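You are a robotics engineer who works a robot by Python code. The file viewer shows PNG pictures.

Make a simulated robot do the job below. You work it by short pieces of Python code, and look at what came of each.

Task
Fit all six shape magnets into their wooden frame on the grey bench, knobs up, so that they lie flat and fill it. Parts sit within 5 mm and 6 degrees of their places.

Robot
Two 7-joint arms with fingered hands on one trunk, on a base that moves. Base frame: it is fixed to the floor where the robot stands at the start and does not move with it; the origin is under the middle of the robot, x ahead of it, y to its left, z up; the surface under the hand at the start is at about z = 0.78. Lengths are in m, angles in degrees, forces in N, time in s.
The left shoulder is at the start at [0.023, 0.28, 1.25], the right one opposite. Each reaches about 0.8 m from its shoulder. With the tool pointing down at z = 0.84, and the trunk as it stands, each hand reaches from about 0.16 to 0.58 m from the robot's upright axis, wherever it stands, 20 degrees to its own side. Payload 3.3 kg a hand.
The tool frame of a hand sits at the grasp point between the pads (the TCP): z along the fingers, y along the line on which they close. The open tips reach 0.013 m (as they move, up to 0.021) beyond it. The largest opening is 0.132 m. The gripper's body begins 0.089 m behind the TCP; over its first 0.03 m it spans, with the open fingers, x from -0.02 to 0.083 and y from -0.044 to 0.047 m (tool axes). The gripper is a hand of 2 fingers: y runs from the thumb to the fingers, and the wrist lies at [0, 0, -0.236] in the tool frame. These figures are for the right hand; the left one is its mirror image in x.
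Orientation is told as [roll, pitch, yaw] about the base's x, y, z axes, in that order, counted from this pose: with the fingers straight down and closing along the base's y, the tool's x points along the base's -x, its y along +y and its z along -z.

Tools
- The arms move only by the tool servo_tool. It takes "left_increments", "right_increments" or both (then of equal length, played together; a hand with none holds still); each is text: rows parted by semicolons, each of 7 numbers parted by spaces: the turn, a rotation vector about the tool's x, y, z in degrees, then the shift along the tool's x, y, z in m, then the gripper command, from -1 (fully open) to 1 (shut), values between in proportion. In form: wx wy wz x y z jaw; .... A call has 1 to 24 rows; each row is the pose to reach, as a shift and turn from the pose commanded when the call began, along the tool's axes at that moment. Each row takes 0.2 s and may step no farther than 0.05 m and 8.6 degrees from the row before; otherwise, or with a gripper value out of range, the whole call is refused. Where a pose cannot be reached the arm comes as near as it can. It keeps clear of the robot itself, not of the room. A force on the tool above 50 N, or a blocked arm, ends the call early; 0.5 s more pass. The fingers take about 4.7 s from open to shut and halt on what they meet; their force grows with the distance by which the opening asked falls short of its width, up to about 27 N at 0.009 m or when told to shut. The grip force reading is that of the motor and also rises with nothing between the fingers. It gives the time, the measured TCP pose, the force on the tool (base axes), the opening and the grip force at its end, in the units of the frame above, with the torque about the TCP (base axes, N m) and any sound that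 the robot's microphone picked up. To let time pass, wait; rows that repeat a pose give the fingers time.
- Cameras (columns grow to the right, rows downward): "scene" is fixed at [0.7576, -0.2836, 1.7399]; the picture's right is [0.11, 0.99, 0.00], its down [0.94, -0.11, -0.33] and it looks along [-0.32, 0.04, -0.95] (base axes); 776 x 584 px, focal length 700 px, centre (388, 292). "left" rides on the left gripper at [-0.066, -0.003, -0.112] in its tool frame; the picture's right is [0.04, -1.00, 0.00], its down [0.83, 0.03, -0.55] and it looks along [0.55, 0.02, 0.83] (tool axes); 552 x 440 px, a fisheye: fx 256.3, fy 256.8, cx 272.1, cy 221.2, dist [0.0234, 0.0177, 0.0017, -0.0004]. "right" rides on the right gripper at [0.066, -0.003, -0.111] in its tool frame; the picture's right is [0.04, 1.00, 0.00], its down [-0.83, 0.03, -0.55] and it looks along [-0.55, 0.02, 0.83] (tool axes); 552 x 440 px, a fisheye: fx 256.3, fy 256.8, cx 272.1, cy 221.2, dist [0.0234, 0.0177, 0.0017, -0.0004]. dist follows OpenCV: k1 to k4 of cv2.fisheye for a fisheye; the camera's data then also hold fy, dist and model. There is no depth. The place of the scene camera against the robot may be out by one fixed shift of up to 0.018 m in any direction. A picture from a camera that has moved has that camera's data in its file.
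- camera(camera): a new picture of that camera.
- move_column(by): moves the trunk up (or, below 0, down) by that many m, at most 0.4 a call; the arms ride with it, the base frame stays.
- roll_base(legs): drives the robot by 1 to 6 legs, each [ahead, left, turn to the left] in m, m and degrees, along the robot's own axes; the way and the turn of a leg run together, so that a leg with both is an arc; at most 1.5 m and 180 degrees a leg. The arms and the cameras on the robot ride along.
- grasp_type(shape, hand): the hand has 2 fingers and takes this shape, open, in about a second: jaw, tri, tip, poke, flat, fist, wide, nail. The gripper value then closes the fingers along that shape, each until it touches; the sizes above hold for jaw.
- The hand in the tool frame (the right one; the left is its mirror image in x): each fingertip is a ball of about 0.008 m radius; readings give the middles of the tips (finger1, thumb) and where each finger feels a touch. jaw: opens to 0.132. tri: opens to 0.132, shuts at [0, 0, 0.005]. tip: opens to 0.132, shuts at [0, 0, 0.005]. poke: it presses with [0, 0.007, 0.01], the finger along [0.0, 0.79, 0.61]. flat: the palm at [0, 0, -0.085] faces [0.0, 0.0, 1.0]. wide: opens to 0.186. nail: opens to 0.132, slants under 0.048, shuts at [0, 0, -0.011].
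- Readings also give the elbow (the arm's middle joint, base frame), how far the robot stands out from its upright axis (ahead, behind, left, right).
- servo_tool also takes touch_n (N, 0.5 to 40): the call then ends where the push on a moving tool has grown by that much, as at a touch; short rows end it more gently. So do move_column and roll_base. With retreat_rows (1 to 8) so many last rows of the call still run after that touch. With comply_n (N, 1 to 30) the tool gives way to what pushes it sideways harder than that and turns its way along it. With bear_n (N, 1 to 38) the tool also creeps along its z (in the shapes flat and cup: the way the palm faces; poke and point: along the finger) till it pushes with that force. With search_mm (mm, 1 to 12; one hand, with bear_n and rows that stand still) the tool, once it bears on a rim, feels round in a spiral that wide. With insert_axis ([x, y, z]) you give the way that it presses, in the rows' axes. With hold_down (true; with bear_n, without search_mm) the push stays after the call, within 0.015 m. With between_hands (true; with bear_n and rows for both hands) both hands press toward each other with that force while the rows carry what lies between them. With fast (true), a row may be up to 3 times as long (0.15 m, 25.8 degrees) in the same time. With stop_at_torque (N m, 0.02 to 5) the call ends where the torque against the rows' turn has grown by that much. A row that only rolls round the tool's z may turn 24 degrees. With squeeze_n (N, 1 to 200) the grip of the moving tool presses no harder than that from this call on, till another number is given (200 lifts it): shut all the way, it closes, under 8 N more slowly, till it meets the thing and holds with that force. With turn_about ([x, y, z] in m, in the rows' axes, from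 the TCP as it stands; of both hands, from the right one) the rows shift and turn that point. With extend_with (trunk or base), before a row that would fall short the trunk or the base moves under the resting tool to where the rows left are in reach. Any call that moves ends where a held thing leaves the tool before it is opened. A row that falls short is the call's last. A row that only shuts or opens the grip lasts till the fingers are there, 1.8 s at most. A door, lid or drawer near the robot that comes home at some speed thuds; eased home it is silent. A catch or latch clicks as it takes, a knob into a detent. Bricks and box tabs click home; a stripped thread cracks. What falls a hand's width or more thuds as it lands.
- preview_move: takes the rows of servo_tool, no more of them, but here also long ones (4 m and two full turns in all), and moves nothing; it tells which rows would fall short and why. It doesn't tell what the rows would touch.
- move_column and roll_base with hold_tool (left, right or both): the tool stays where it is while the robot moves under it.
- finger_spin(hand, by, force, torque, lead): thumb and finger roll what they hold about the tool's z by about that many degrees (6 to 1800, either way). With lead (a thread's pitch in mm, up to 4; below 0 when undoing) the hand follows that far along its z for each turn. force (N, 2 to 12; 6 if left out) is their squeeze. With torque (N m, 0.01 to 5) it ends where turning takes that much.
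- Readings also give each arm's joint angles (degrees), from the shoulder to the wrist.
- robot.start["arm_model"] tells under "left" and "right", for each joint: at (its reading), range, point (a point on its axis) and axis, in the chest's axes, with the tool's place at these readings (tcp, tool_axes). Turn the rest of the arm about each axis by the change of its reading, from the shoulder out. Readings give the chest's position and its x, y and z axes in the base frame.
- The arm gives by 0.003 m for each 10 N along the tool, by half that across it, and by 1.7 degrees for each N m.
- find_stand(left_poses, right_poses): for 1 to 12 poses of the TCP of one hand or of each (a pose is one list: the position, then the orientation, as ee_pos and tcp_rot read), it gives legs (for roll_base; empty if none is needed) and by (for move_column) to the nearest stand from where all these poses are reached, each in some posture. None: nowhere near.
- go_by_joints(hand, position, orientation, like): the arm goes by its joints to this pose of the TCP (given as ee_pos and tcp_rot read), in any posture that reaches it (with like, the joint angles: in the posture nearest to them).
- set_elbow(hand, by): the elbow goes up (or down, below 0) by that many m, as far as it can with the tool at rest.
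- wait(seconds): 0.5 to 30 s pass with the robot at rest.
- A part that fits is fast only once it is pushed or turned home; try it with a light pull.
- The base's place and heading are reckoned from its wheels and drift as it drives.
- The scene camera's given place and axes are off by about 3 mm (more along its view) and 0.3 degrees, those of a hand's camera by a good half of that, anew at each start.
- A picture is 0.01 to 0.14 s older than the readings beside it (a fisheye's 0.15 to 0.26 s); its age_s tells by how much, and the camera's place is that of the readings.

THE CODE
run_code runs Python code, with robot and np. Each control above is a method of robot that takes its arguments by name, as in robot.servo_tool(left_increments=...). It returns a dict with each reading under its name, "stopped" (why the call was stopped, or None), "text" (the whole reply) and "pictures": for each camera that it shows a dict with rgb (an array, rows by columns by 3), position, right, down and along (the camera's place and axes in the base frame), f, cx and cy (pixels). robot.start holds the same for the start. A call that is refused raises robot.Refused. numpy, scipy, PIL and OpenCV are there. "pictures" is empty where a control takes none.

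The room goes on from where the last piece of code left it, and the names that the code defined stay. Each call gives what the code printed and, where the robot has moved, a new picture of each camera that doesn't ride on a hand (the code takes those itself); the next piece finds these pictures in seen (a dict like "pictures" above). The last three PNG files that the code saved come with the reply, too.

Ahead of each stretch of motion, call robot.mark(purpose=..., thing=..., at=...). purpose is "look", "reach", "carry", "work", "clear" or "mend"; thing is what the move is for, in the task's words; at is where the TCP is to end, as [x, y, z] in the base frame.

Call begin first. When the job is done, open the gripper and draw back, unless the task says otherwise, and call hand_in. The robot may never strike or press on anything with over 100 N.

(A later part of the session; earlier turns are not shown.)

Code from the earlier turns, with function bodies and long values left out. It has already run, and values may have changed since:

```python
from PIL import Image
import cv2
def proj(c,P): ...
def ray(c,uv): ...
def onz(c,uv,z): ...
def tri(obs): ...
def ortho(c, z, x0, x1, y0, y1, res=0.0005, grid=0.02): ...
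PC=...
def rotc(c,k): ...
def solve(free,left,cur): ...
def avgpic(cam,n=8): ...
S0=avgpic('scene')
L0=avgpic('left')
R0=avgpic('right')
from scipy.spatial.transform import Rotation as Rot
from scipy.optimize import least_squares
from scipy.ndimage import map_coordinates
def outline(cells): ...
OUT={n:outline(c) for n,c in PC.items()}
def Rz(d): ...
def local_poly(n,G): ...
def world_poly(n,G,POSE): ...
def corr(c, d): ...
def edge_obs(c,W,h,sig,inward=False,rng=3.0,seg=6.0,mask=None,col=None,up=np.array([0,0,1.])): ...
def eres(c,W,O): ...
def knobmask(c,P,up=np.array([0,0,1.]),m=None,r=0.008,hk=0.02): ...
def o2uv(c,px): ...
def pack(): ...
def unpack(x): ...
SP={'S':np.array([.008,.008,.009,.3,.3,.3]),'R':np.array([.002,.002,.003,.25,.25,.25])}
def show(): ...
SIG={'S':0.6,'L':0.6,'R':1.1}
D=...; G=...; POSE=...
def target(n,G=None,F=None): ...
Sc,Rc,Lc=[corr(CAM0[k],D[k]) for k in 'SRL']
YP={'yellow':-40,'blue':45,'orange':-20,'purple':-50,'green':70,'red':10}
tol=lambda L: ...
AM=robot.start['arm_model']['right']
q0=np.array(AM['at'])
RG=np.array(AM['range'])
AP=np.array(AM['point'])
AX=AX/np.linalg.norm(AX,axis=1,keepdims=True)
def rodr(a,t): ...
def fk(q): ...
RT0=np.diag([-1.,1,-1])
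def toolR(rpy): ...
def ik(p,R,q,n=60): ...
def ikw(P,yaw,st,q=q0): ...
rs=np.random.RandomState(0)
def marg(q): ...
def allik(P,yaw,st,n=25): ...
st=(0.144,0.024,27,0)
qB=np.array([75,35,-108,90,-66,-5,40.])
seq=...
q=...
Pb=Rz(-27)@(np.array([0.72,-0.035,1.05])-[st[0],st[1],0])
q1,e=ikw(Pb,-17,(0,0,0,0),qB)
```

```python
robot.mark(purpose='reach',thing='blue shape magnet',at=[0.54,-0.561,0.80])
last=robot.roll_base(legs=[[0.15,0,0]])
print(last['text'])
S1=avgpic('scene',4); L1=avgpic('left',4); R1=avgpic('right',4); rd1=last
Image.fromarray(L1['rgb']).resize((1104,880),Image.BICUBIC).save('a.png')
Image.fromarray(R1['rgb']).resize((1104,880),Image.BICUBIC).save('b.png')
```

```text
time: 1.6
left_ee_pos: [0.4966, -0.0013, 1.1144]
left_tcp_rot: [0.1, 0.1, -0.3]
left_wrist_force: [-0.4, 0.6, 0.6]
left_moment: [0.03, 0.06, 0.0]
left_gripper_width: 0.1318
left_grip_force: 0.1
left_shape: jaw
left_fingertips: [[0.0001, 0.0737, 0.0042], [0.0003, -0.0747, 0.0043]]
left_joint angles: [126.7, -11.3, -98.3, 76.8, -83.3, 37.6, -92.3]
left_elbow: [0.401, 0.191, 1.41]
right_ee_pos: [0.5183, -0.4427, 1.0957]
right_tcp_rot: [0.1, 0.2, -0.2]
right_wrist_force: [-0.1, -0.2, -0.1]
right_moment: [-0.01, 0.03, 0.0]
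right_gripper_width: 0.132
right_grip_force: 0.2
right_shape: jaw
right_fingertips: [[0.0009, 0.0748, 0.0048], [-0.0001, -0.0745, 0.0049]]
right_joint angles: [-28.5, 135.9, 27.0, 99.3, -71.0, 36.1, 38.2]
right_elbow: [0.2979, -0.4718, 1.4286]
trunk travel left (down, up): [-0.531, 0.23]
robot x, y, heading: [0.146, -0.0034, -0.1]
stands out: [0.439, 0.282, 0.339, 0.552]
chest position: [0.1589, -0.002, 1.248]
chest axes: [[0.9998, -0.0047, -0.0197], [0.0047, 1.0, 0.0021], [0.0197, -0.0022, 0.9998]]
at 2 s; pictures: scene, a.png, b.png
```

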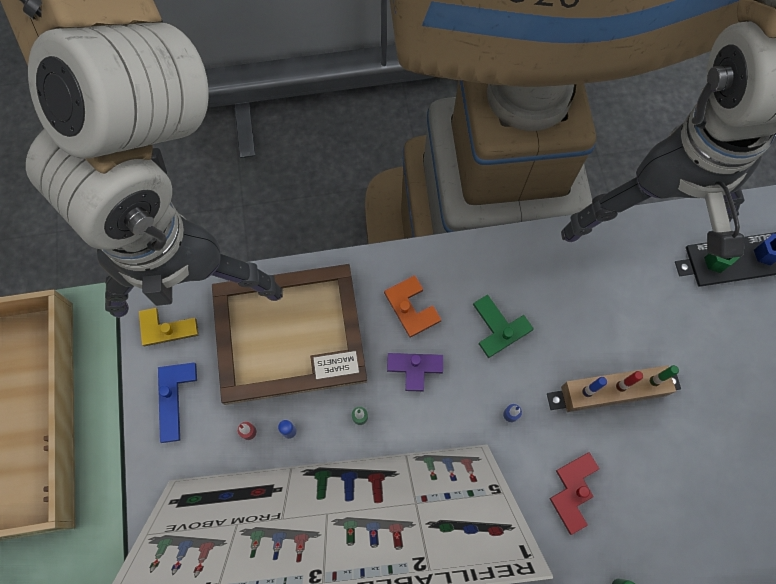

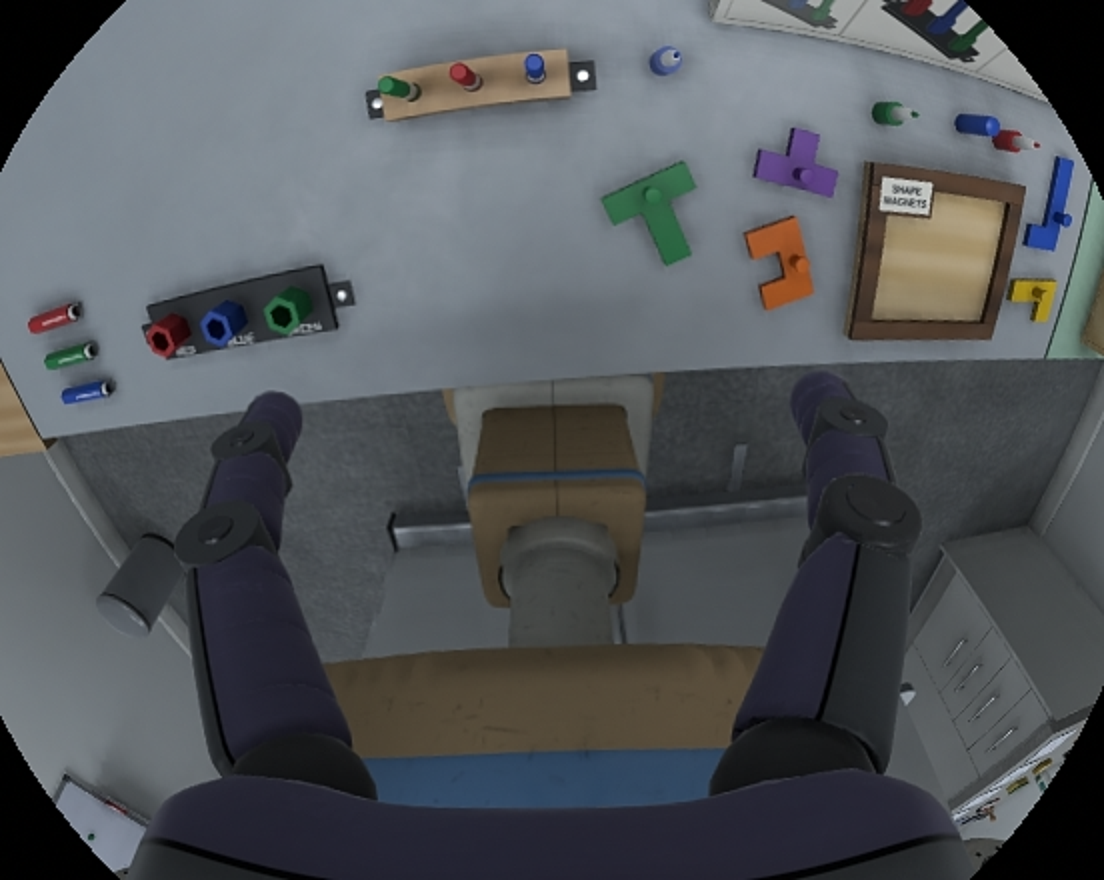

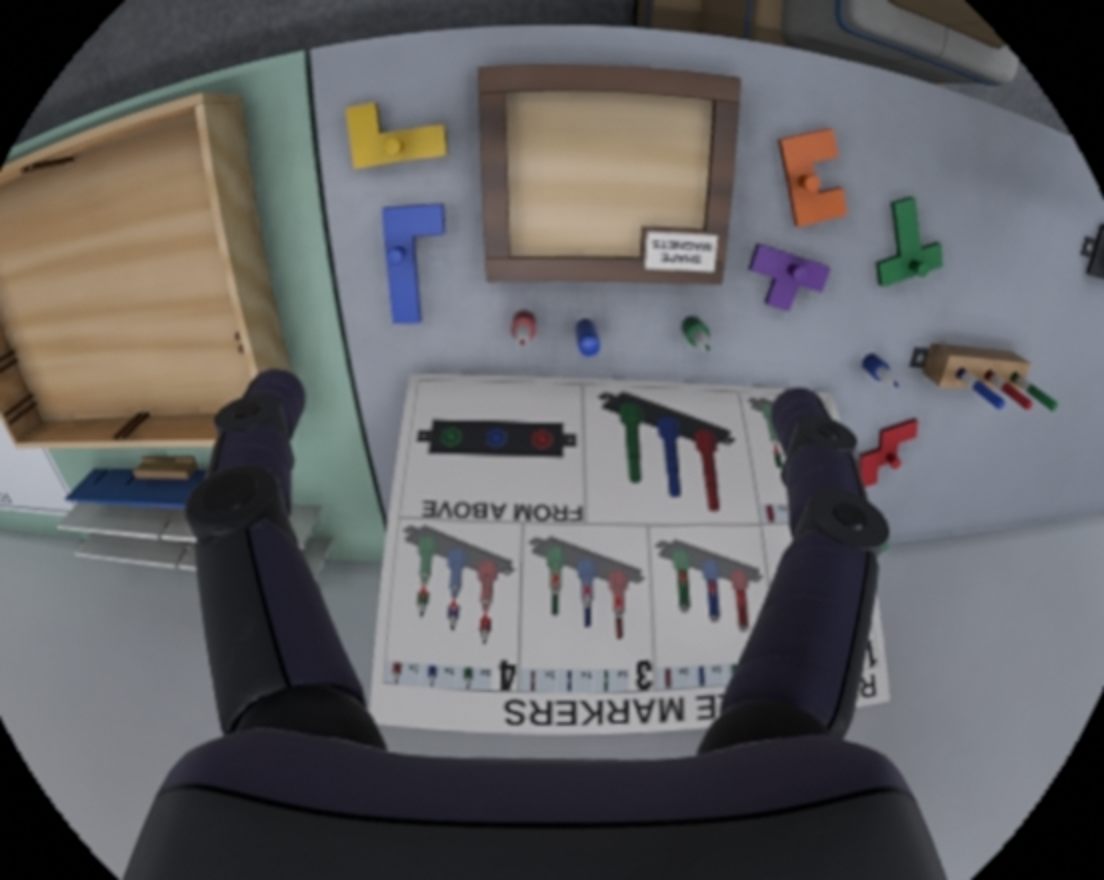

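```python
def cur(): return np.array(last['right_ee_pos']),toolR(last['right_tcp_rot'])
def gcmd(w): return float(np.clip(1-w/0.066,-1,1))
def mkrows(poses,gs,base=None):
    p0,R0_=base or cur(); rows=[]
    for (p,R),g in zip(poses,gs):
        w=np.degrees(Rot.from_matrix(R0_.T@R).as_rotvec()); t=R0_.T@(np.array(p)-p0)
        rows.append(' '.join('%.3f'%v for v in w)+' '+' '.join('%.5f'%v for v in t)+' %.3f'%g)
    return '; '.join(rows)
def path(way,R1_,step=0.03,astep=7.0,nmin=2,rot=(0,1),blend=0.03,base=None):
    p0,R0_=base or cur(); W=[p0]+[np.array(w,float) for w in way]
    P=[W[0]]
    for i in range(1,len(W)-1):
        a=W[i-1]-W[i]; b=W[i+1]-W[i]; la,lb=np.linalg.norm(a),np.linalg.norm(b)
        A=W[i]+a/la*min(blend,la*.5); B=W[i]+b/lb*min(blend,lb*.5)
        P+=[(1-t)**2*A+2*t*(1-t)*W[i]+t*t*B for t in np.linspace(0,1,12)]
    P.append(W[-1]); P=np.array(P); s=np.r_[0,np.cumsum(np.linalg.norm(np.diff(P,axis=0),axis=1)+1e-9)]
    rv=Rot.from_matrix(R0_.T@R1_).as_rotvec(); ang=np.degrees(np.linalg.norm(rv))
    for n in range(nmin,25):
        v=np.minimum(np.minimum(np.arange(n)+1,n-np.arange(n))/3,1); u=np.cumsum(v)/v.sum()
        ur=np.clip((u-rot[0])/(rot[1]-rot[0]),0,1)
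        if np.diff(np.r_[0,u]).max()*s[-1]<=step and np.diff(np.r_[0,ur]).max()*ang<=astep: break
    return [(np.array([np.interp(a*s[-1],s,P[:,k]) for k in range(3)]),R0_@Rot.from_rotvec(rv*b).as_matrix()) for a,b in zip(u,ur)]
def brief(r):
    print('t',r['time'],'stop',r['stopped'],'p',r['right_ee_pos'],'rot',r['right_tcp_rot'],'F',r['right_wrist_force'],'M',r['right_moment'],'w',r['right_gripper_width'],'gf',r['right_grip_force'],'\n  q',r['right_joint angles'],'tips',r['right_fingertips'],'elbow',r['right_elbow'])
    for k in r:
        if k not in robot.start: print('  ',k,r[k])
def go(poses,g,base=None,**kw):
    global last
    gs=g if hasattr(g,'__len__') else [g]*len(poses)
    last=robot.servo_tool(right_increments=mkrows(poses,gs,base),**kw); brief(last); return last
def prev(poses): print(len(poses),robot.preview_move(right_increments=mkrows(poses,[0]*len(poses)))['text'])
pb=path([[0.538,-0.561,0.86]],toolR([0,0,45]),nmin=15)
prev(pb)
tb=target('blue')
prev([(np.array(p),toolR([0,0,y])) for p,y in [([0.538,-0.561,0.86],45),([0.538,-0.561,0.80],45),([0.538,-0.561,0.85],45),([*tb[:2],0.85],-44),([*tb[:2],0.81],-44),([*tb[:2],0.85],-44),([.451,-.559,.85],-40),([.451,-.559,.80],-40),([.451,-.559,.85],-40),([.444,-.327,.86],47),([.444,-.327,.81],47),([.444,-.327,.86],47),([.456,-.225,.86],0),([.456,-.225,.80],0),([.535,-.22,.86],-40),([.535,-.22,.80],-40)]])
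```

```text
15 right hand would fall short: row 15 (row 15: joint 1 at its end (1 is at the shoulder); short by 0.006 m and 1.0 degrees; another posture of the arm reaches the last pose; with extend_with the robot looks for a place from which the rows are in reach)
right fingertips at the last pose, as now bent (base frame): [[0.483, -0.508, 0.856], [0.588, -0.612, 0.857]]
16 right hand would fall short: row 1, 2, 3, 5, 8, 11, 13, 14, 15, 16 (row 1: joint 1 at its end (1 is at the shoulder); short by 0.006 m and 1.0 degrees; another posture of the arm reaches the last pose; with extend_with the robot looks for a place from which the rows are in reach)
right fingertips at the last pose, as now bent (base frame): [[0.581, -0.163, 0.796], [0.485, -0.276, 0.796]]
at 2 s; pictures: scene
```

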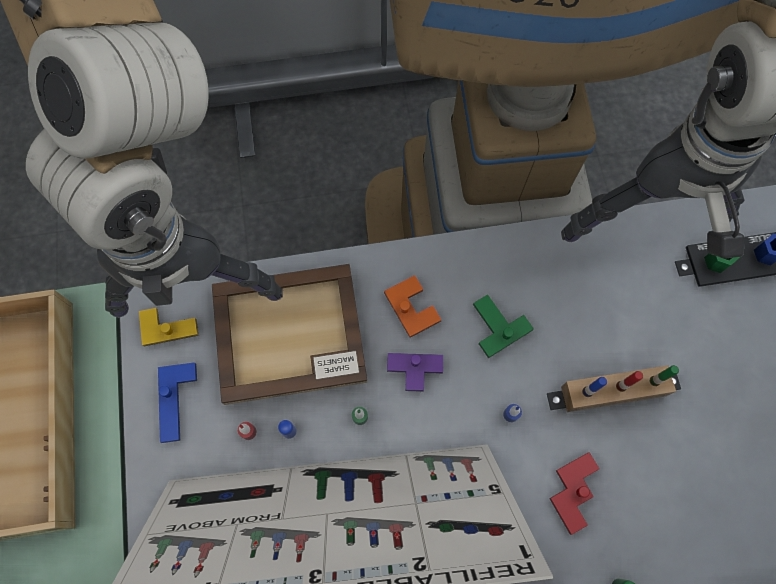

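```python
st=(0.152,-0.002,0,0)
for P in [[0.535,-0.555,0.95],[0.535,-0.555,0.98]]:
    q1,e=ikw(P,35,st,qB); print(q1,e)
    qa=np.array(last['right_joint angles'])
    for u in np.linspace(0,1,9):
        p,R,ps_,_=fk(qa+(q1-qa)*u); print((np.array(last['chest axes']).T@p+last['chest position']).round(3),R[:,2].round(2),(ps_[3]+[.15,0,1.249]).round(2))
```

```text
[ 105.5331   60.1866 -118.4182   65.7801  -79.7173   13.1748  -30.1633] 3.263777107669656e-16
[ 0.513 -0.44   1.098] [ 0.02 -0.   -1.  ] [ 0.29 -0.47  1.43]
[ 0.484 -0.537  1.109] [ 0.13  0.01 -0.99] [ 0.23 -0.51  1.42]
[ 0.442 -0.595  1.081] [ 0.19  0.06 -0.98] [ 0.18 -0.54  1.38]
[ 0.414 -0.611  1.025] [ 0.22  0.16 -0.96] [ 0.16 -0.56  1.33]
[ 0.411 -0.593  0.964] [ 0.2   0.26 -0.94] [ 0.17 -0.57  1.28]
[ 0.428 -0.558  0.916] [ 0.15  0.33 -0.93] [ 0.2  -0.57  1.24]
[ 0.456 -0.529  0.893] [ 0.07  0.33 -0.94] [ 0.25 -0.56  1.23]
[ 0.491 -0.526  0.899] [ 0.01  0.22 -0.98] [ 0.29 -0.54  1.24]
[ 0.528 -0.556  0.94 ] [-0.  0. -1.] [ 0.33 -0.52  1.28]
[ 112.5067   59.207  -123.21     66.2464  -82.2903   15.9354  -30.2291] 3.807206122330308e-16
[ 0.513 -0.44   1.098] [ 0.02 -0.   -1.  ] [ 0.29 -0.47  1.43]
[ 0.481 -0.538  1.111] [ 0.13  0.01 -0.99] [ 0.23 -0.51  1.42]
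[ 0.438 -0.594  1.082] [ 0.19  0.08 -0.98] [ 0.18 -0.54  1.38]
[ 0.411 -0.605  1.025] [ 0.22  0.19 -0.96] [ 0.16 -0.56  1.33]
[ 0.411 -0.582  0.966] [ 0.2   0.3  -0.93] [ 0.17 -0.57  1.28]
[ 0.431 -0.545  0.923] [ 0.14  0.37 -0.92] [ 0.2  -0.57  1.24]
[ 0.461 -0.517  0.907] [ 0.06  0.36 -0.93] [ 0.25 -0.56  1.23]
[ 0.495 -0.519  0.92 ] [ 0.    0.23 -0.97] [ 0.3  -0.54  1.26]
[ 0.529 -0.556  0.97 ] [-0.  0. -1.] [ 0.33 -0.52  1.3 ]
at 2 s; pictures: none, as the robot has not moved
```

```python
robot.mark(purpose='reach',thing='blue shape magnet',at=[0.54,-0.561,0.80])
last=robot.go_by_joints(hand='right',position=[0.53,-0.555,0.96],orientation=[0,0,35],like=[90,72,-108,68,-72,18,-35]); brief(last)
R2=avgpic('right',4); rd2=last
Image.fromarray(R2['rgb']).resize((1104,880),Image.BICUBIC).save('b.png')
prev([(np.array(p),toolR([0,0,y])) for p,y in [([0.538,-0.561,0.86],45),([0.538,-0.561,0.80],45),([0.538,-0.561,0.85],45),([*tb[:2],0.85],-44),([*tb[:2],0.81],-44),([*tb[:2],0.85],-44),([.451,-.559,.85],-40),([.451,-.559,.80],-40),([.451,-.559,.85],-40),([.444,-.327,.86],47),([.444,-.327,.81],47),([.444,-.327,.86],47),([.456,-.225,.86],0),([.456,-.225,.80],0),([.535,-.22,.86],-40),([.535,-.22,.80],-40)]])
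print(last['chest position'],last['chest axes'])
```

```text
t 6.4 stop None p [0.5309, -0.5559, 0.9601] rot [-0.1, 0.1, 35.1] F [0.6, -0.1, 0.1] M [0.01, -0.02, -0.01] w 0.132 gf 0.0 
  q [110.1, 61.5, -119.0, 69.8, -81.8, 12.3, -28.5] tips [[0.0009, 0.0748, 0.0048], [-0.0001, -0.0745, 0.0049]] elbow [0.3237, -0.5245, 1.2904]
16 every row is in reach
right fingertips at the last pose, as now bent (base frame): [[0.582, -0.162, 0.796], [0.487, -0.275, 0.796]]
[0.1549, -0.0021, 1.2498] [[0.9998, -0.0047, -0.0172], [0.0047, 1.0, 0.0026], [0.0172, -0.0027, 0.9998]]
at 6 s; pictures: scene, b.png
```

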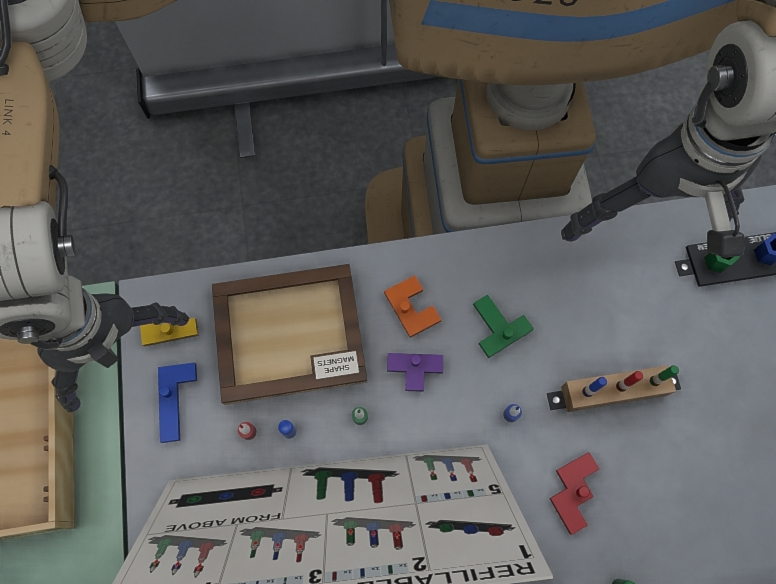

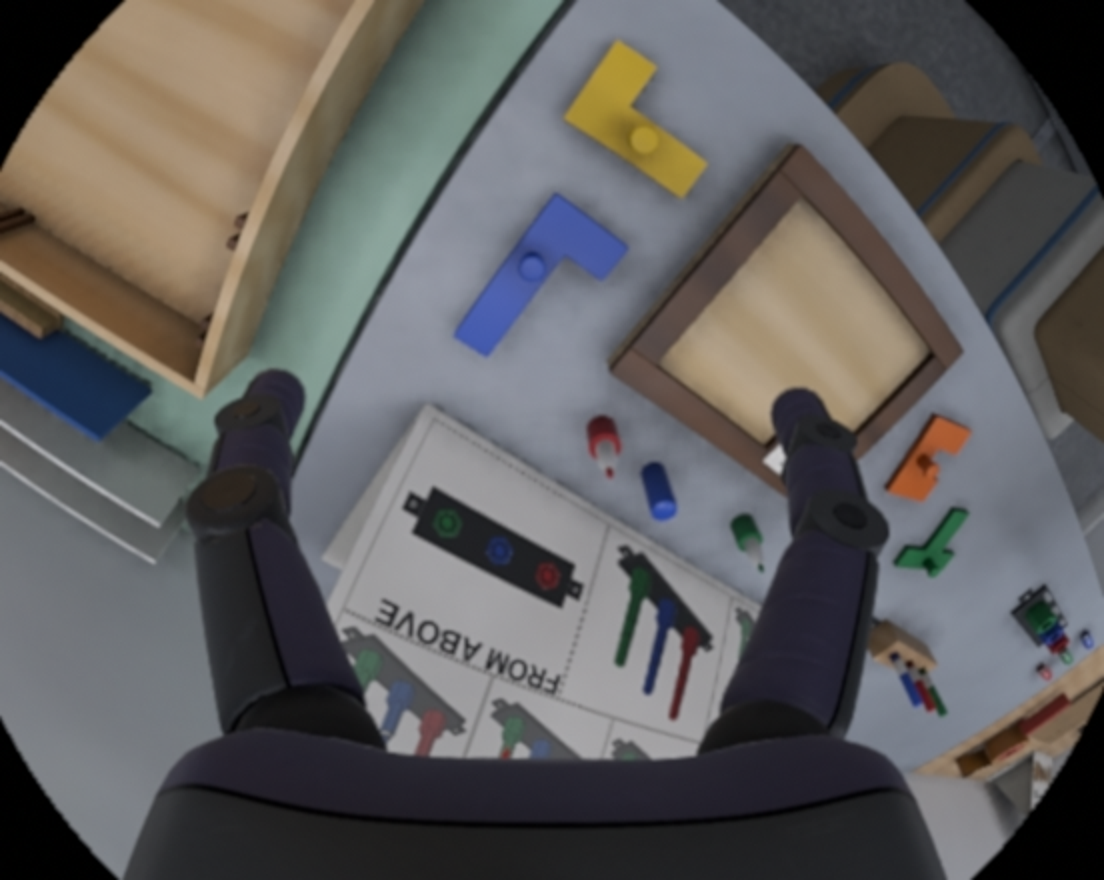

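```python
print(tri([(Sc,(55,527)),(corr(R2,D['R']),(205/2,395/2))]))
print(tri([(Sc,(54,291)),(corr(R1,D['R']),(203/2,95/2)),(Rc,(222/2,265/2))]))
print(tri([(Sc,(165.3,391.3)),(corr(R2,D['R']),(531/2,267/2))]))
```

```text
(array([ 0.701 , -0.6824,  0.8364]), [array([ 1.2, -0.2]), array([-1.1, -0.2])])
(array([ 0.3933, -0.703 ,  0.8299]), [array([-0.9,  2.3]), array([-1.3, -3.9]), array([1.6, 1.6])])
(array([ 0.5387, -0.5588,  0.8001]), [array([ 1., -1.]), array([-1.7,  0.2])])
at 6 s; pictures: none, as the robot has not moved
```

```python
go(path([[0.539,-0.560,0.845]],toolR([0,0,45]),nmin=15),gcmd(0.034))
R3=avgpic('right',4); rd3=last
Image.fromarray(R3['rgb']).resize((1104,880),Image.BICUBIC).save('b.png')
```

```text
t 9.7 stop None p [0.5384, -0.5583, 0.8444] rot [0.2, -0.3, 44.8] F [0.0, 0.2, 0.3] M [-0.02, 0.02, 0.04] w 0.0331 gf 0.1 
  q [92.2, 55.9, -124.1, 60.6, -60.6, 16.4, -36.3] tips [[0.0004, 0.0252, 0.005], [0.0003, -0.0246, 0.0049]] elbow [0.3511, -0.5085, 1.2364]
   right joints allow a turn about the tool's z of [230.0, -140.0]
at 10 s; pictures: scene, b.png
```

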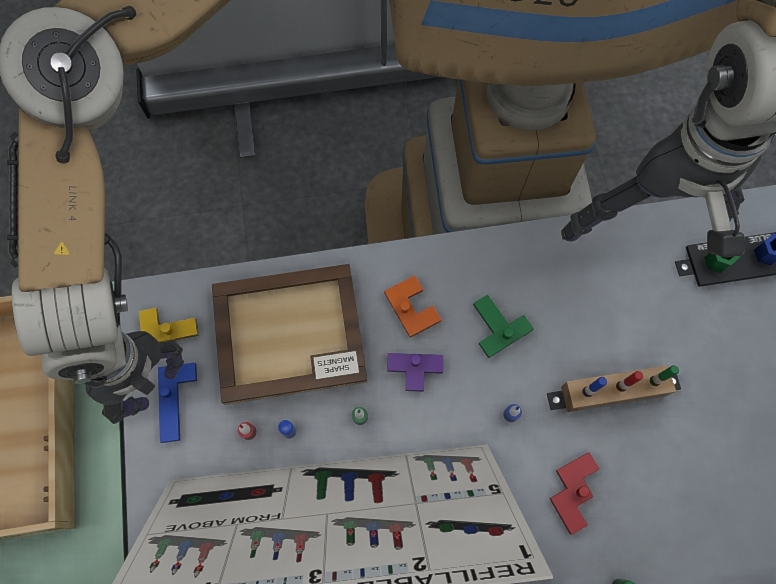

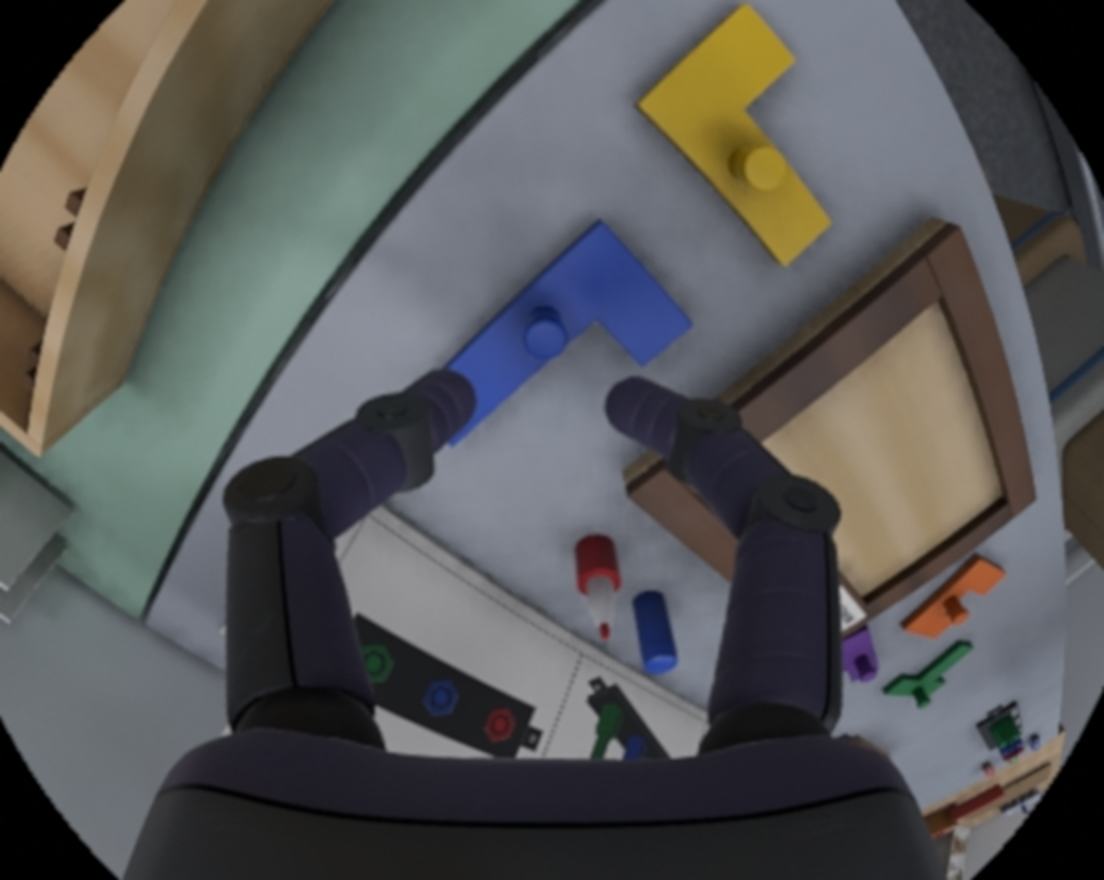

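```python
def fmask(w):
    m=np.zeros((440,552),np.uint8)
    if w>0.1: ch=[[(278,395),(250,430),(235,505),(305,740)],[(798,412),(820,450),(838,525),(770,740)]]
    else:
        d=(0.0331-w)/0.0331*62
        ch=[[(446+d,400),(398+d*.6,440),(285,505),(305,740)],[(635-d,406),(705-d*.6,438),(785,520),(770,740)]]
    for c in ch:
        for (a,b),t in zip(zip(c[:-1],c[1:]),[36,56,80]): cv2.line(m,(int(a[0]/2),int(a[1]/2)),(int(b[0]/2),int(b[1]/2)),1,t)
    m[360:]=1; return m
VIEWS=[dict(c=S0,k='S',st=1,objs=list(OUT),w=None),
 dict(c=R0,k='R',st=0,objs=[n for n in OUT if n!='red'],w=.132),
 dict(c=L0,k='L',st=0,objs=['orange','green','purple','fin','fout'],w=None),
 dict(c=R1,k='R',st=1,objs=list(OUT),w=.132),
 dict(c=L1,k='L',st=1,objs=[n for n in OUT if n!='red'],w=None),
 dict(c=R2,k='R',st=1,objs=['yellow','blue','orange','green','fin','fout'],w=.132),
 dict(c=R3,k='R',st=1,objs=['yellow','blue','orange','fin','fout'],w=.033)]
for v in VIEWS: v['d']=np.zeros(6)
G['h']=0.006; G['hf']=0.007
def vcam(v): return corr(corr(v['c'],D[v['k']]),v['d'])
def observe(v,rng):
    c=vcam(v); v['E']=[]
    for n in v['objs']:
        m=fmask(v['w']) if v['w'] is not None else np.zeros(c['rgb'].shape[:2],np.uint8)
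        if 'mask' in v: m=m|v['mask']
        if n in PC: m=knobmask(c,np.r_[POSE[n][:2],G['zp']],m=m)
        O=edge_obs(c,world_poly(n,G,POSE),G['h'] if n in PC else G['hf'],SIG[v['k']],inward=n=='fin',rng=rng,mask=m,seg=8)
        if len(O): v['E'].append((n,O))
def wgt(O): return 1/(0.25+0.3*(O[:,7]>0.3)+4*O[:,6])
def pnp(v):
    f=lambda d: np.r_[np.concatenate([eres(corr(corr(v['c'],D[v['k']]),d),world_poly(n,G,POSE),O)*wgt(O) for n,O in v['E']]),d/np.array([.005]*3+[.7]*3)]
    v['d']=least_squares(f,v['d'],x_scale=[.001]*3+[.2]*3,loss='soft_l1').x
for v in VIEWS:
    if v['k']!='S':
        for rng in (6,3): observe(v,rng); pnp(v)
    observe(v,1.5)
def BA():
    global G,POSE,D
    hv=[v for v in VIEWS if v['k']!='S']; n0=len(pack())
    def f(x):
        g,p,d=unpack(x); out=[np.ravel([d[k]/SP[k] for k in d])]; Wp={n:world_poly(n,g,p) for n in OUT}; j=0
        for v in VIEWS:
            c=corr(v['c'],d[v['k']])
            if v['k']!='S':
                e=x[n0+6*j:n0+6*j+6]; j+=1; c=corr(c,e)
                out.append(e/np.array([.0006]*3+[.12]*3 if v['st']==1 and v['k']=='R' else [.003]*3+[.25]*3))
            for n,O in v['E']:
                r=eres(c,Wp[n],O)*wgt(O); out.append(r/(1+r*r/2)**.25)
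        return np.concatenate(out)
    r=least_squares(f,np.r_[pack(),np.ravel([v['d'] for v in hv])],x_scale='jac',max_nfev=25)
    G,POSE,D=unpack(r.x)
    for j,v in enumerate(hv): v['d']=r.x[n0+6*j:n0+6*j+6]
    return r
BA()
for v in VIEWS: observe(v,1.5)
r=BA(); show()
sd=np.sqrt(np.diag(np.linalg.inv(r.jac.T@r.jac))); print(sd[:12])
for v in VIEWS:
    print(v['k'],v['d'],' '.join('%s:%d %.2f/%.2f'%(n[:3],len(O),*(lambda e:(e.mean(),e.std()))(eres(vcam(v),world_poly(n,G,POSE),O))) for n,O in v['E']))
def overlay(c,polys,box=None,sc=4,dots=()):
    box=box or (0,0,c['rgb'].shape[1],c['rgb'].shape[0])
    o=np.array(Image.fromarray(c['rgb']).crop(box).resize(((box[2]-box[0])*sc,(box[3]-box[1])*sc),Image.BICUBIC))
    for W in polys:
        P=np.vstack([np.linspace(W[i],W[(i+1)%len(W)],8) for i in range(len(W))]); q=(proj(c,P)+.5-box[:2])*sc-.5
        cv2.polylines(o,[(q*16).round().astype(np.int32)],True,(255,255,255),1,cv2.LINE_AA,4)
    for q in dots: cv2.circle(o,tuple(((np.array(q)+.5-box[:2])*sc).astype(int).tolist()),2,(255,0,0),-1)
    return Image.fromarray(o)
def ring(P,r,nrm=(0,0,1)):
    nrm=np.array(nrm,float); nrm/=np.linalg.norm(nrm); u=np.cross(nrm,[.3,.9,.1]); u/=np.linalg.norm(u); w=np.cross(nrm,u)
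    a=np.linspace(0,2*np.pi,24,endpoint=False); return np.array(P)+r*(np.outer(np.cos(a),u)+np.outer(np.sin(a),w))
def tiprings(c,rd):
    T=[np.array(rd['right_ee_pos'])+toolR(rd['right_tcp_rot'])@t for t in np.array(rd['right_fingertips'])]
    return [ring(t,0.008,t-c['position']) for t in T]
c=vcam(VIEWS[-1])
overlay(c,[world_poly(n,G,POSE) for n in ['blue','yellow','fin','fout']]+[ring([*POSE[n][:2],G['zp']+h],0.007) for n in ['blue','yellow'] for h in(0,0.016)]+tiprings(corr(R3,D['R']),rd3),(170,0,530,320),4).save('a.png')
```

```text
{'a': 0.0263, 'g': 0.0005, 'zp': 0.7855, 'zf': 0.7982, 'c': 0.0006, 'w': 0.0206, 'h': 0.006, 'hf': 0.007}
yellow [ 0.4481 -0.5627  5.2806]
blue [ 0.537  -0.5653  0.9934]
orange [ 0.4548 -0.228  21.8015]
purple [ 0.5336 -0.2228 -8.5012]
green [ 0.5099 -0.0896 25.2461]
red [ 0.7317 -0.0301 20.9848]
frame [ 0.4707 -0.3948  2.3527]
{'S': array([-0.0051,  0.0023,  0.0022,  0.3751,  0.1814,  0.1475]), 'R': array([-0.0047, -0.0017, -0.0047, -0.018 ,  0.181 ,  0.3328]), 'L': array([ 0.0004,  0.0003,  0.0022, -0.1354, -0.0156,  0.139 ])}
[0.0001 0.0001 0.0023 0.0023 0.0002 0.0002 0.0012 0.0013 0.2093 0.0012 0.0013 0.2033]
S [0. 0. 0. 0. 0. 0.] yel:12 -0.01/0.08 blu:16 0.02/0.06 ora:14 0.06/0.05 pur:9 -0.02/0.08 gre:15 -0.01/0.07 red:14 -0.02/0.10 fin:43 -0.00/0.13 fou:59 0.01/0.16
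R [ 0.0022  0.0004  0.0008 -0.4299 -0.1085  0.0093] yel:8 0.04/0.09 blu:9 0.11/0.07 ora:10 0.03/0.06 pur:4 0.11/0.14 gre:5 -0.04/0.07 fin:32 0.04/0.25 fou:38 0.05/0.23
L [ 0.0007 -0.0004  0.0006  0.0084  0.0288  0.0929] ora:10 0.01/0.13 gre:5 -0.27/0.23 pur:2 -0.02/0.03 fin:22 -0.03/0.10 fou:26 -0.05/0.19
R [ 0.0003 -0.0005 -0.0008  0.2035  0.0993 -0.015 ] yel:9 0.15/0.22 blu:12 -0.02/0.15 ora:9 0.04/0.06 pur:7 -0.04/0.08 gre:10 -0.07/0.06 red:3 0.06/0.12 fin:35 -0.21/0.19 fou:52 -0.14/0.21
L [ 0.0002  0.001   0.0016 -0.1437 -0.0444  0.0461] yel:2 0.15/0.04 blu:9 -0.12/0.10 ora:9 -0.02/0.07 pur:7 -0.21/0.21 gre:15 -0.15/0.09 fin:23 -0.03/0.07 fou:34 0.05/0.07
R [-0.001   0.      0.001  -0.1165 -0.1178 -0.0637] yel:18 0.11/0.05 blu:20 -0.16/0.17 ora:4 -0.02/0.04 gre:4 0.00/0.05 fin:36 0.12/0.12 fou:48 0.09/0.15
R [ 0.0002  0.0003 -0.0005  0.0079  0.0853  0.1533] yel:32 0.02/0.07 blu:29 -0.07/0.08 ora:5 -0.07/0.16 fin:33 0.15/0.12 fou:49 0.16/0.16
at 10 s; pictures: a.png
```

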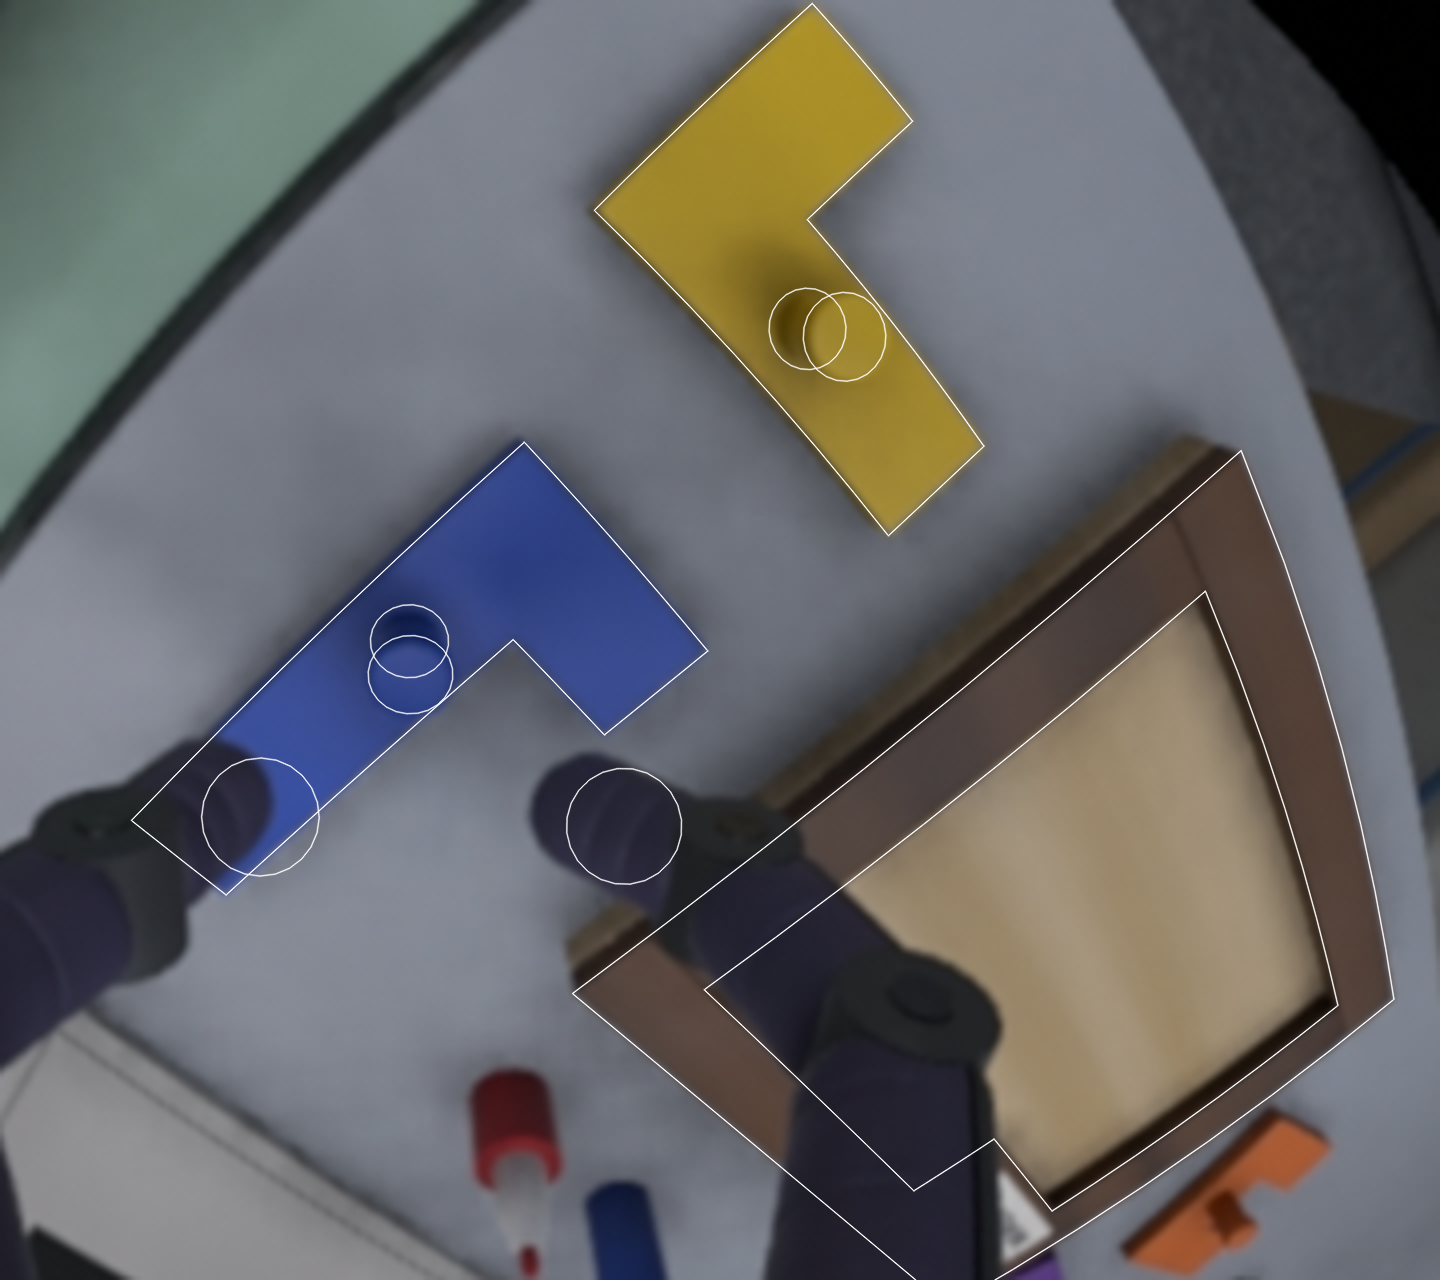

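```python
def intool(c,rd):
    R=toolR(rd['right_tcp_rot']); o=dict(c); o['position']=R.T@(np.array(c['position'])-rd['right_ee_pos'])
    for k in('right','down','along'): o[k]=R.T@np.array(c[k])
    return o
cts=[intool(c,rd) for c,rd in [(R0,robot.start),(R1,rd1),(R2,rd2),(R3,rd3)]]
for c in cts: print(c['position'],c['right'],c['along'])
CT={k:np.mean([c[k] for c in cts],0) for k in('position','right','down','along')}
def tcam(c,d=None):
    o=dict(c); o.update(CT); return corr(o,DR if d is None else d)
def tip_edges(c,T,angs,rng=5):
    out=[]; p0=proj(c,T); nrm=T-c['position']; nrm/=np.linalg.norm(nrm)
    u=c['right']-nrm*(nrm@c['right']); u/=np.linalg.norm(u); w=np.cross(nrm,u)
    for a in np.radians(angs):
        p=proj(c,T+0.008*(np.cos(a)*u+np.sin(a)*w)); m=(p-p0)/np.linalg.norm(p-p0); s=np.arange(-rng-2,rng+2,.1); q=p+s[:,None]*m
        pr=np.stack([map_coordinates(c['f32'][...,k],[q[:,1],q[:,0]],order=1) for k in range(3)],1).sum(1)
        from scipy.ndimage import gaussian_filter1d as gf
        g=gf(pr,8,order=1); out.append(q[20:-20][g[20:-20].argmax()])
    return np.array(out)
DR=np.zeros(6); TE=[]
for c,rd,an in [(R2,rd2,[np.arange(-190,-10,10),np.arange(-150,40,10)]),(R0,robot.start,[np.arange(-130,-10,10),np.arange(-80,40,10)]),(R3,rd3,[np.arange(-235,-65,10),np.arange(-115,45,10)])]:
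    for T,a in zip(np.array(rd['right_fingertips']),an):
        E=tip_edges(tcam(c),T,a); TE.append((c,T,E))
        ct=tcam(c); f=lambda X: np.linalg.norm(np.cross(X-ct['position'],ray(ct,E)),axis=1)-0.008
        rr=least_squares(lambda X:f(X)*1e4,T,loss='soft_l1'); print(T,rr.x,rr.x-T,f(rr.x).std())
def f(x):
    out=[x[:6]/np.array([.002,.002,.003,.17,.17,.17]),[(x[6]-.008)/.0003]]
    for j,(c,T,E) in enumerate(TE):
        ct=tcam(c,x[:6]); e=x[7+3*j:10+3*j]; r=(np.linalg.norm(np.cross(T+e-ct['position'],ray(ct,E)),axis=1)-x[6])/.00015
        out+=[r/(1+r*r/2)**.25,e/.0004]
    return np.concatenate(out)
rr=least_squares(f,np.r_[np.zeros(6),.008,np.zeros(3*len(TE))],x_scale='jac'); print(rr.x); DR=rr.x[:6]
D['R']=DR
overlay(tcam(R3),tiprings(tcam(R3),dict(right_ee_pos=[0,0,0],right_tcp_rot=[0,180,0],right_fingertips=rd3['right_fingertips'])),(190,140,360,240),8,dots=np.vstack([TE[-1][2],TE[-2][2]])).save('a.png')
```

```text
[ 0.0657 -0.0037 -0.1116] [ 0.0401  0.9992 -0.0006] [-0.5497  0.0226  0.8351]
[ 0.0675 -0.0023 -0.1103] [0.0381 0.9993 0.0004] [-0.5544  0.0208  0.8319]
[ 0.066  -0.0021 -0.1104] [ 0.0403  0.9992 -0.0009] [-0.5533  0.023   0.8327]
[ 0.0656 -0.0031 -0.1118] [0.0402 0.9992 0.0005] [-0.5531  0.0217  0.8328]
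[0.0009 0.0748 0.0048] [0.0021 0.0709 0.0036] [ 0.0012 -0.0039 -0.0012] 0.00010788008607678566
[-0.0001 -0.0745  0.0049] [ 0.0058 -0.0704 -0.0038] [ 0.0059  0.0041 -0.0087] 7.989954487042691e-05
[0.0009 0.0748 0.0048] [ 0.0042  0.0678 -0.001 ] [ 0.0033 -0.007  -0.0058] 0.00010065334603601882
[-0.0001 -0.0745  0.0049] [ 0.0042 -0.0721 -0.0004] [ 0.0043  0.0024 -0.0053] 4.172733370231499e-05
[0.0004 0.0252 0.005 ] [0.0005 0.0239 0.0071] [ 0.0001 -0.0013  0.0021] 7.927798544357149e-05
[ 0.0003 -0.0246  0.0049] [ 0.0055 -0.0253 -0.0026] [ 0.0052 -0.0007 -0.0075] 0.00014642579138399314
[ 0.0013  0.001  -0.0014 -0.0183  0.2047 -0.1706  0.0082 -0.0003 -0.0002  0.      0.0004  0.     -0.0002 -0.0003 -0.0003  0.      0.0001  0.0001  0.
  0.      0.0007  0.0002  0.0001 -0.0004 -0.    ]
at 10 s; pictures: a.png
```

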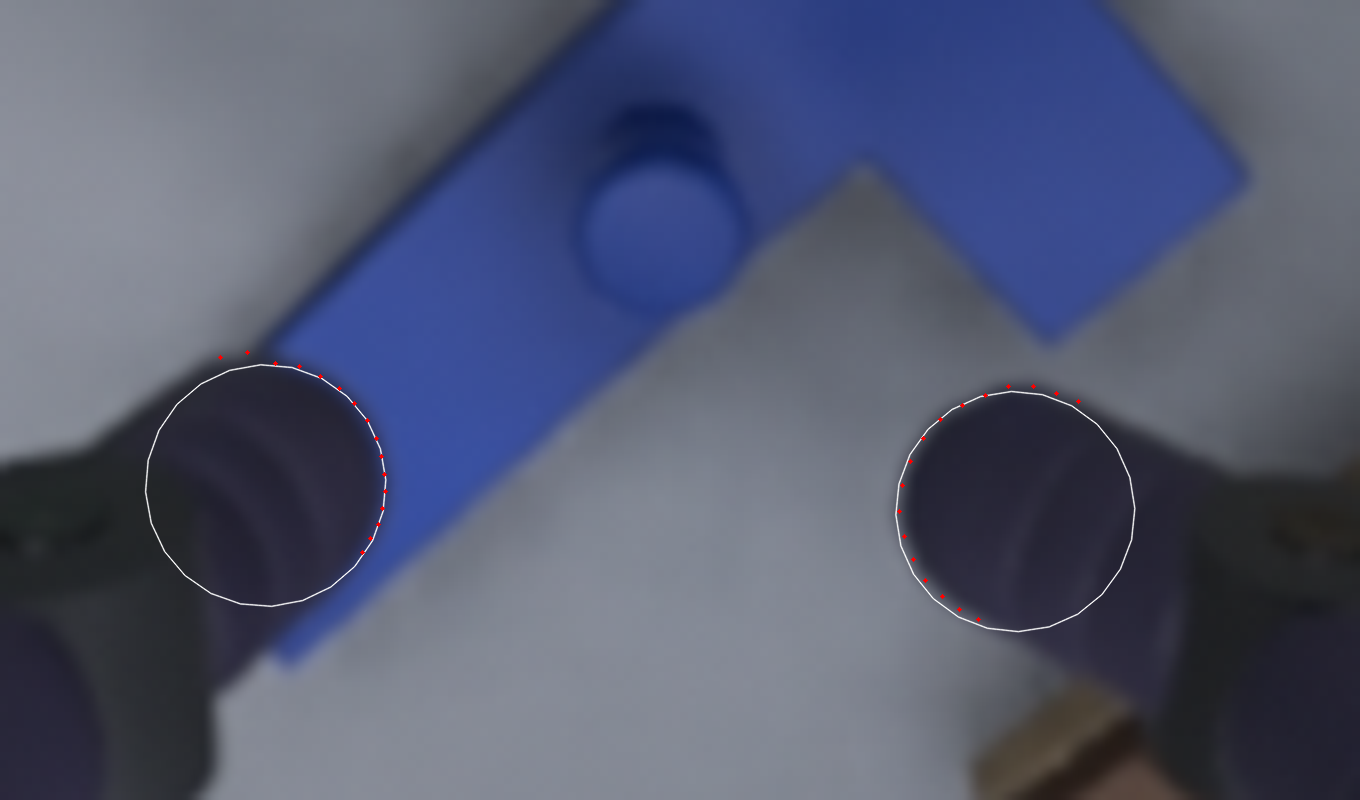

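```python
def BA():
    global G,POSE,D
    hv=[v for v in VIEWS if v['k']!='S']; n0=len(pack())
    def f(x):
        g,p,d=unpack(x); out=[d['S']/SP['S'],d['L']/SP['L'],(d['R']-DR)/np.array([.0002]*3+[.05]*3)]; Wp={n:world_poly(n,g,p) for n in OUT}; j=0; pe=None
        for v in VIEWS:
            c=corr(v['c'],d[v['k']])
            if v['k']!='S':
                e=x[n0+6*j:n0+6*j+6]; j+=1; c=corr(c,e)
                out.append(e/np.array([.002]*3+[.25]*3 if v.get('B') else [.004]*3+[.35]*3))
                if v.get('near'): out.append((e-pe)/np.array([.0008]*3+[.15]*3))
                pe=e
            for n,O in v['E']:
                r=eres(c,Wp[n],O)*wgt(O); out.append(r/(1+r*r/2)**.25)
        return np.concatenate(out)
    r=least_squares(f,np.r_[pack(),np.ravel([v['d'] for v in hv])],x_scale='jac',max_nfev=40)
    G,POSE,D=unpack(r.x)
    for j,v in enumerate(hv): v['d']=r.x[n0+6*j:n0+6*j+6]
    return r
VIEWS[-1].update(B=1,near=1); VIEWS[-2].update(B=1)
for v in VIEWS[1:]: pnp(v)
r=BA(); show(); print(G['a'],G['g'],G['c'])
for v in VIEWS: print(v['k'],v['d'])
def camM(c): return np.array([c['right'],c['down'],c['along']]).T
def tcp_from(c,d=None):
    ct=tcam(c,d); R=camM(c)@camM(ct).T; return c['position']-R@ct['position'],R
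def rpy(R): return Rot.from_matrix(R@RT0.T).as_euler('xyz',degrees=True)
for v,rd in zip(VIEWS[-2:],(rd2,rd3)):
    p,R=tcp_from(vcam(v)); p2,R2_=tcp_from(corr(v['c'],np.zeros(6)),np.zeros(6)); print('vis',p,rpy(R),'camread',p2,rpy(R2_),'read',rd['right_ee_pos'],rd['right_tcp_rot'])
c=vcam(VIEWS[-1])
Wf=world_poly('fout',G,POSE); Wi=world_poly('fin',G,POSE)
overlay(c,[Wf,Wf-[0,0,.006],Wf-[0,0,.018],Wi,Wi-[0,0,.006]],(400,90,530,280),7).save('a.png')
c=vcam(VIEWS[2])
overlay(c,[Wf,Wf-[0,0,.006],Wf-[0,0,.018],Wi,Wi-[0,0,.006]]+[world_poly(n,G,POSE)-[0,0,h] for n in('orange','yellow') for h in(0,.006)],(370,20,552,115),9).save('b.png')
```

```text
{'a': 0.0263, 'g': 0.0005, 'zp': 0.7847, 'zf': 0.7974, 'c': 0.0006, 'w': 0.0206, 'h': 0.006, 'hf': 0.007}
yellow [ 0.4484 -0.5566  5.5951]
blue [ 0.5373 -0.5587  1.2978]
orange [ 0.4533 -0.222  22.1052]
purple [ 0.532  -0.2163 -8.2249]
green [ 0.5077 -0.0833 25.533 ]
red [ 0.7292 -0.0225 21.241 ]
frame [ 0.4701 -0.3885  2.6621]
{'S': array([ 0.0017,  0.001 ,  0.0036,  0.397 ,  0.1229, -0.1375]), 'R': array([ 0.0013,  0.001 , -0.0014, -0.0275,  0.2183, -0.1417]), 'L': array([-0.0017,  0.0008,  0.0027, -0.1296,  0.057 , -0.0226])}
0.026284359456994016 0.0005248111173890629 0.0005929526214035504
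S [0. 0. 0. 0. 0. 0.]
R [ 0.0021 -0.0032 -0.002  -0.4619 -0.0264  0.2126]
L [-0.0027  0.0008  0.0019 -0.057   0.0919  0.0026]
R [ 0.0011 -0.0045 -0.0041  0.0981  0.1736  0.1631]
L [-0.004   0.0022  0.003  -0.1971  0.0198 -0.047 ]
R [-0.0025  0.0007  0.001  -0.0401  0.0606  0.1731]
R [-0.0017  0.0013 -0.0003 -0.0063  0.2037  0.3574]
vis [ 0.5329 -0.5562  0.9592] [ 0.1205  0.0115 35.0076] camread [ 0.5306 -0.5551  0.9595] [-0.055   0.0529 35.1349] read [0.5309, -0.5559, 0.9601] [-0.1, 0.1, 35.1]
vis [ 0.5406 -0.5582  0.8462] [ 0.5577 -0.3296 44.6305] camread [ 0.5391 -0.5581  0.8452] [ 0.1614 -0.3329 44.832 ] read [0.5384, -0.5583, 0.8444] [0.2, -0.3, 44.8]
at 10 s; pictures: a.png, b.png
```

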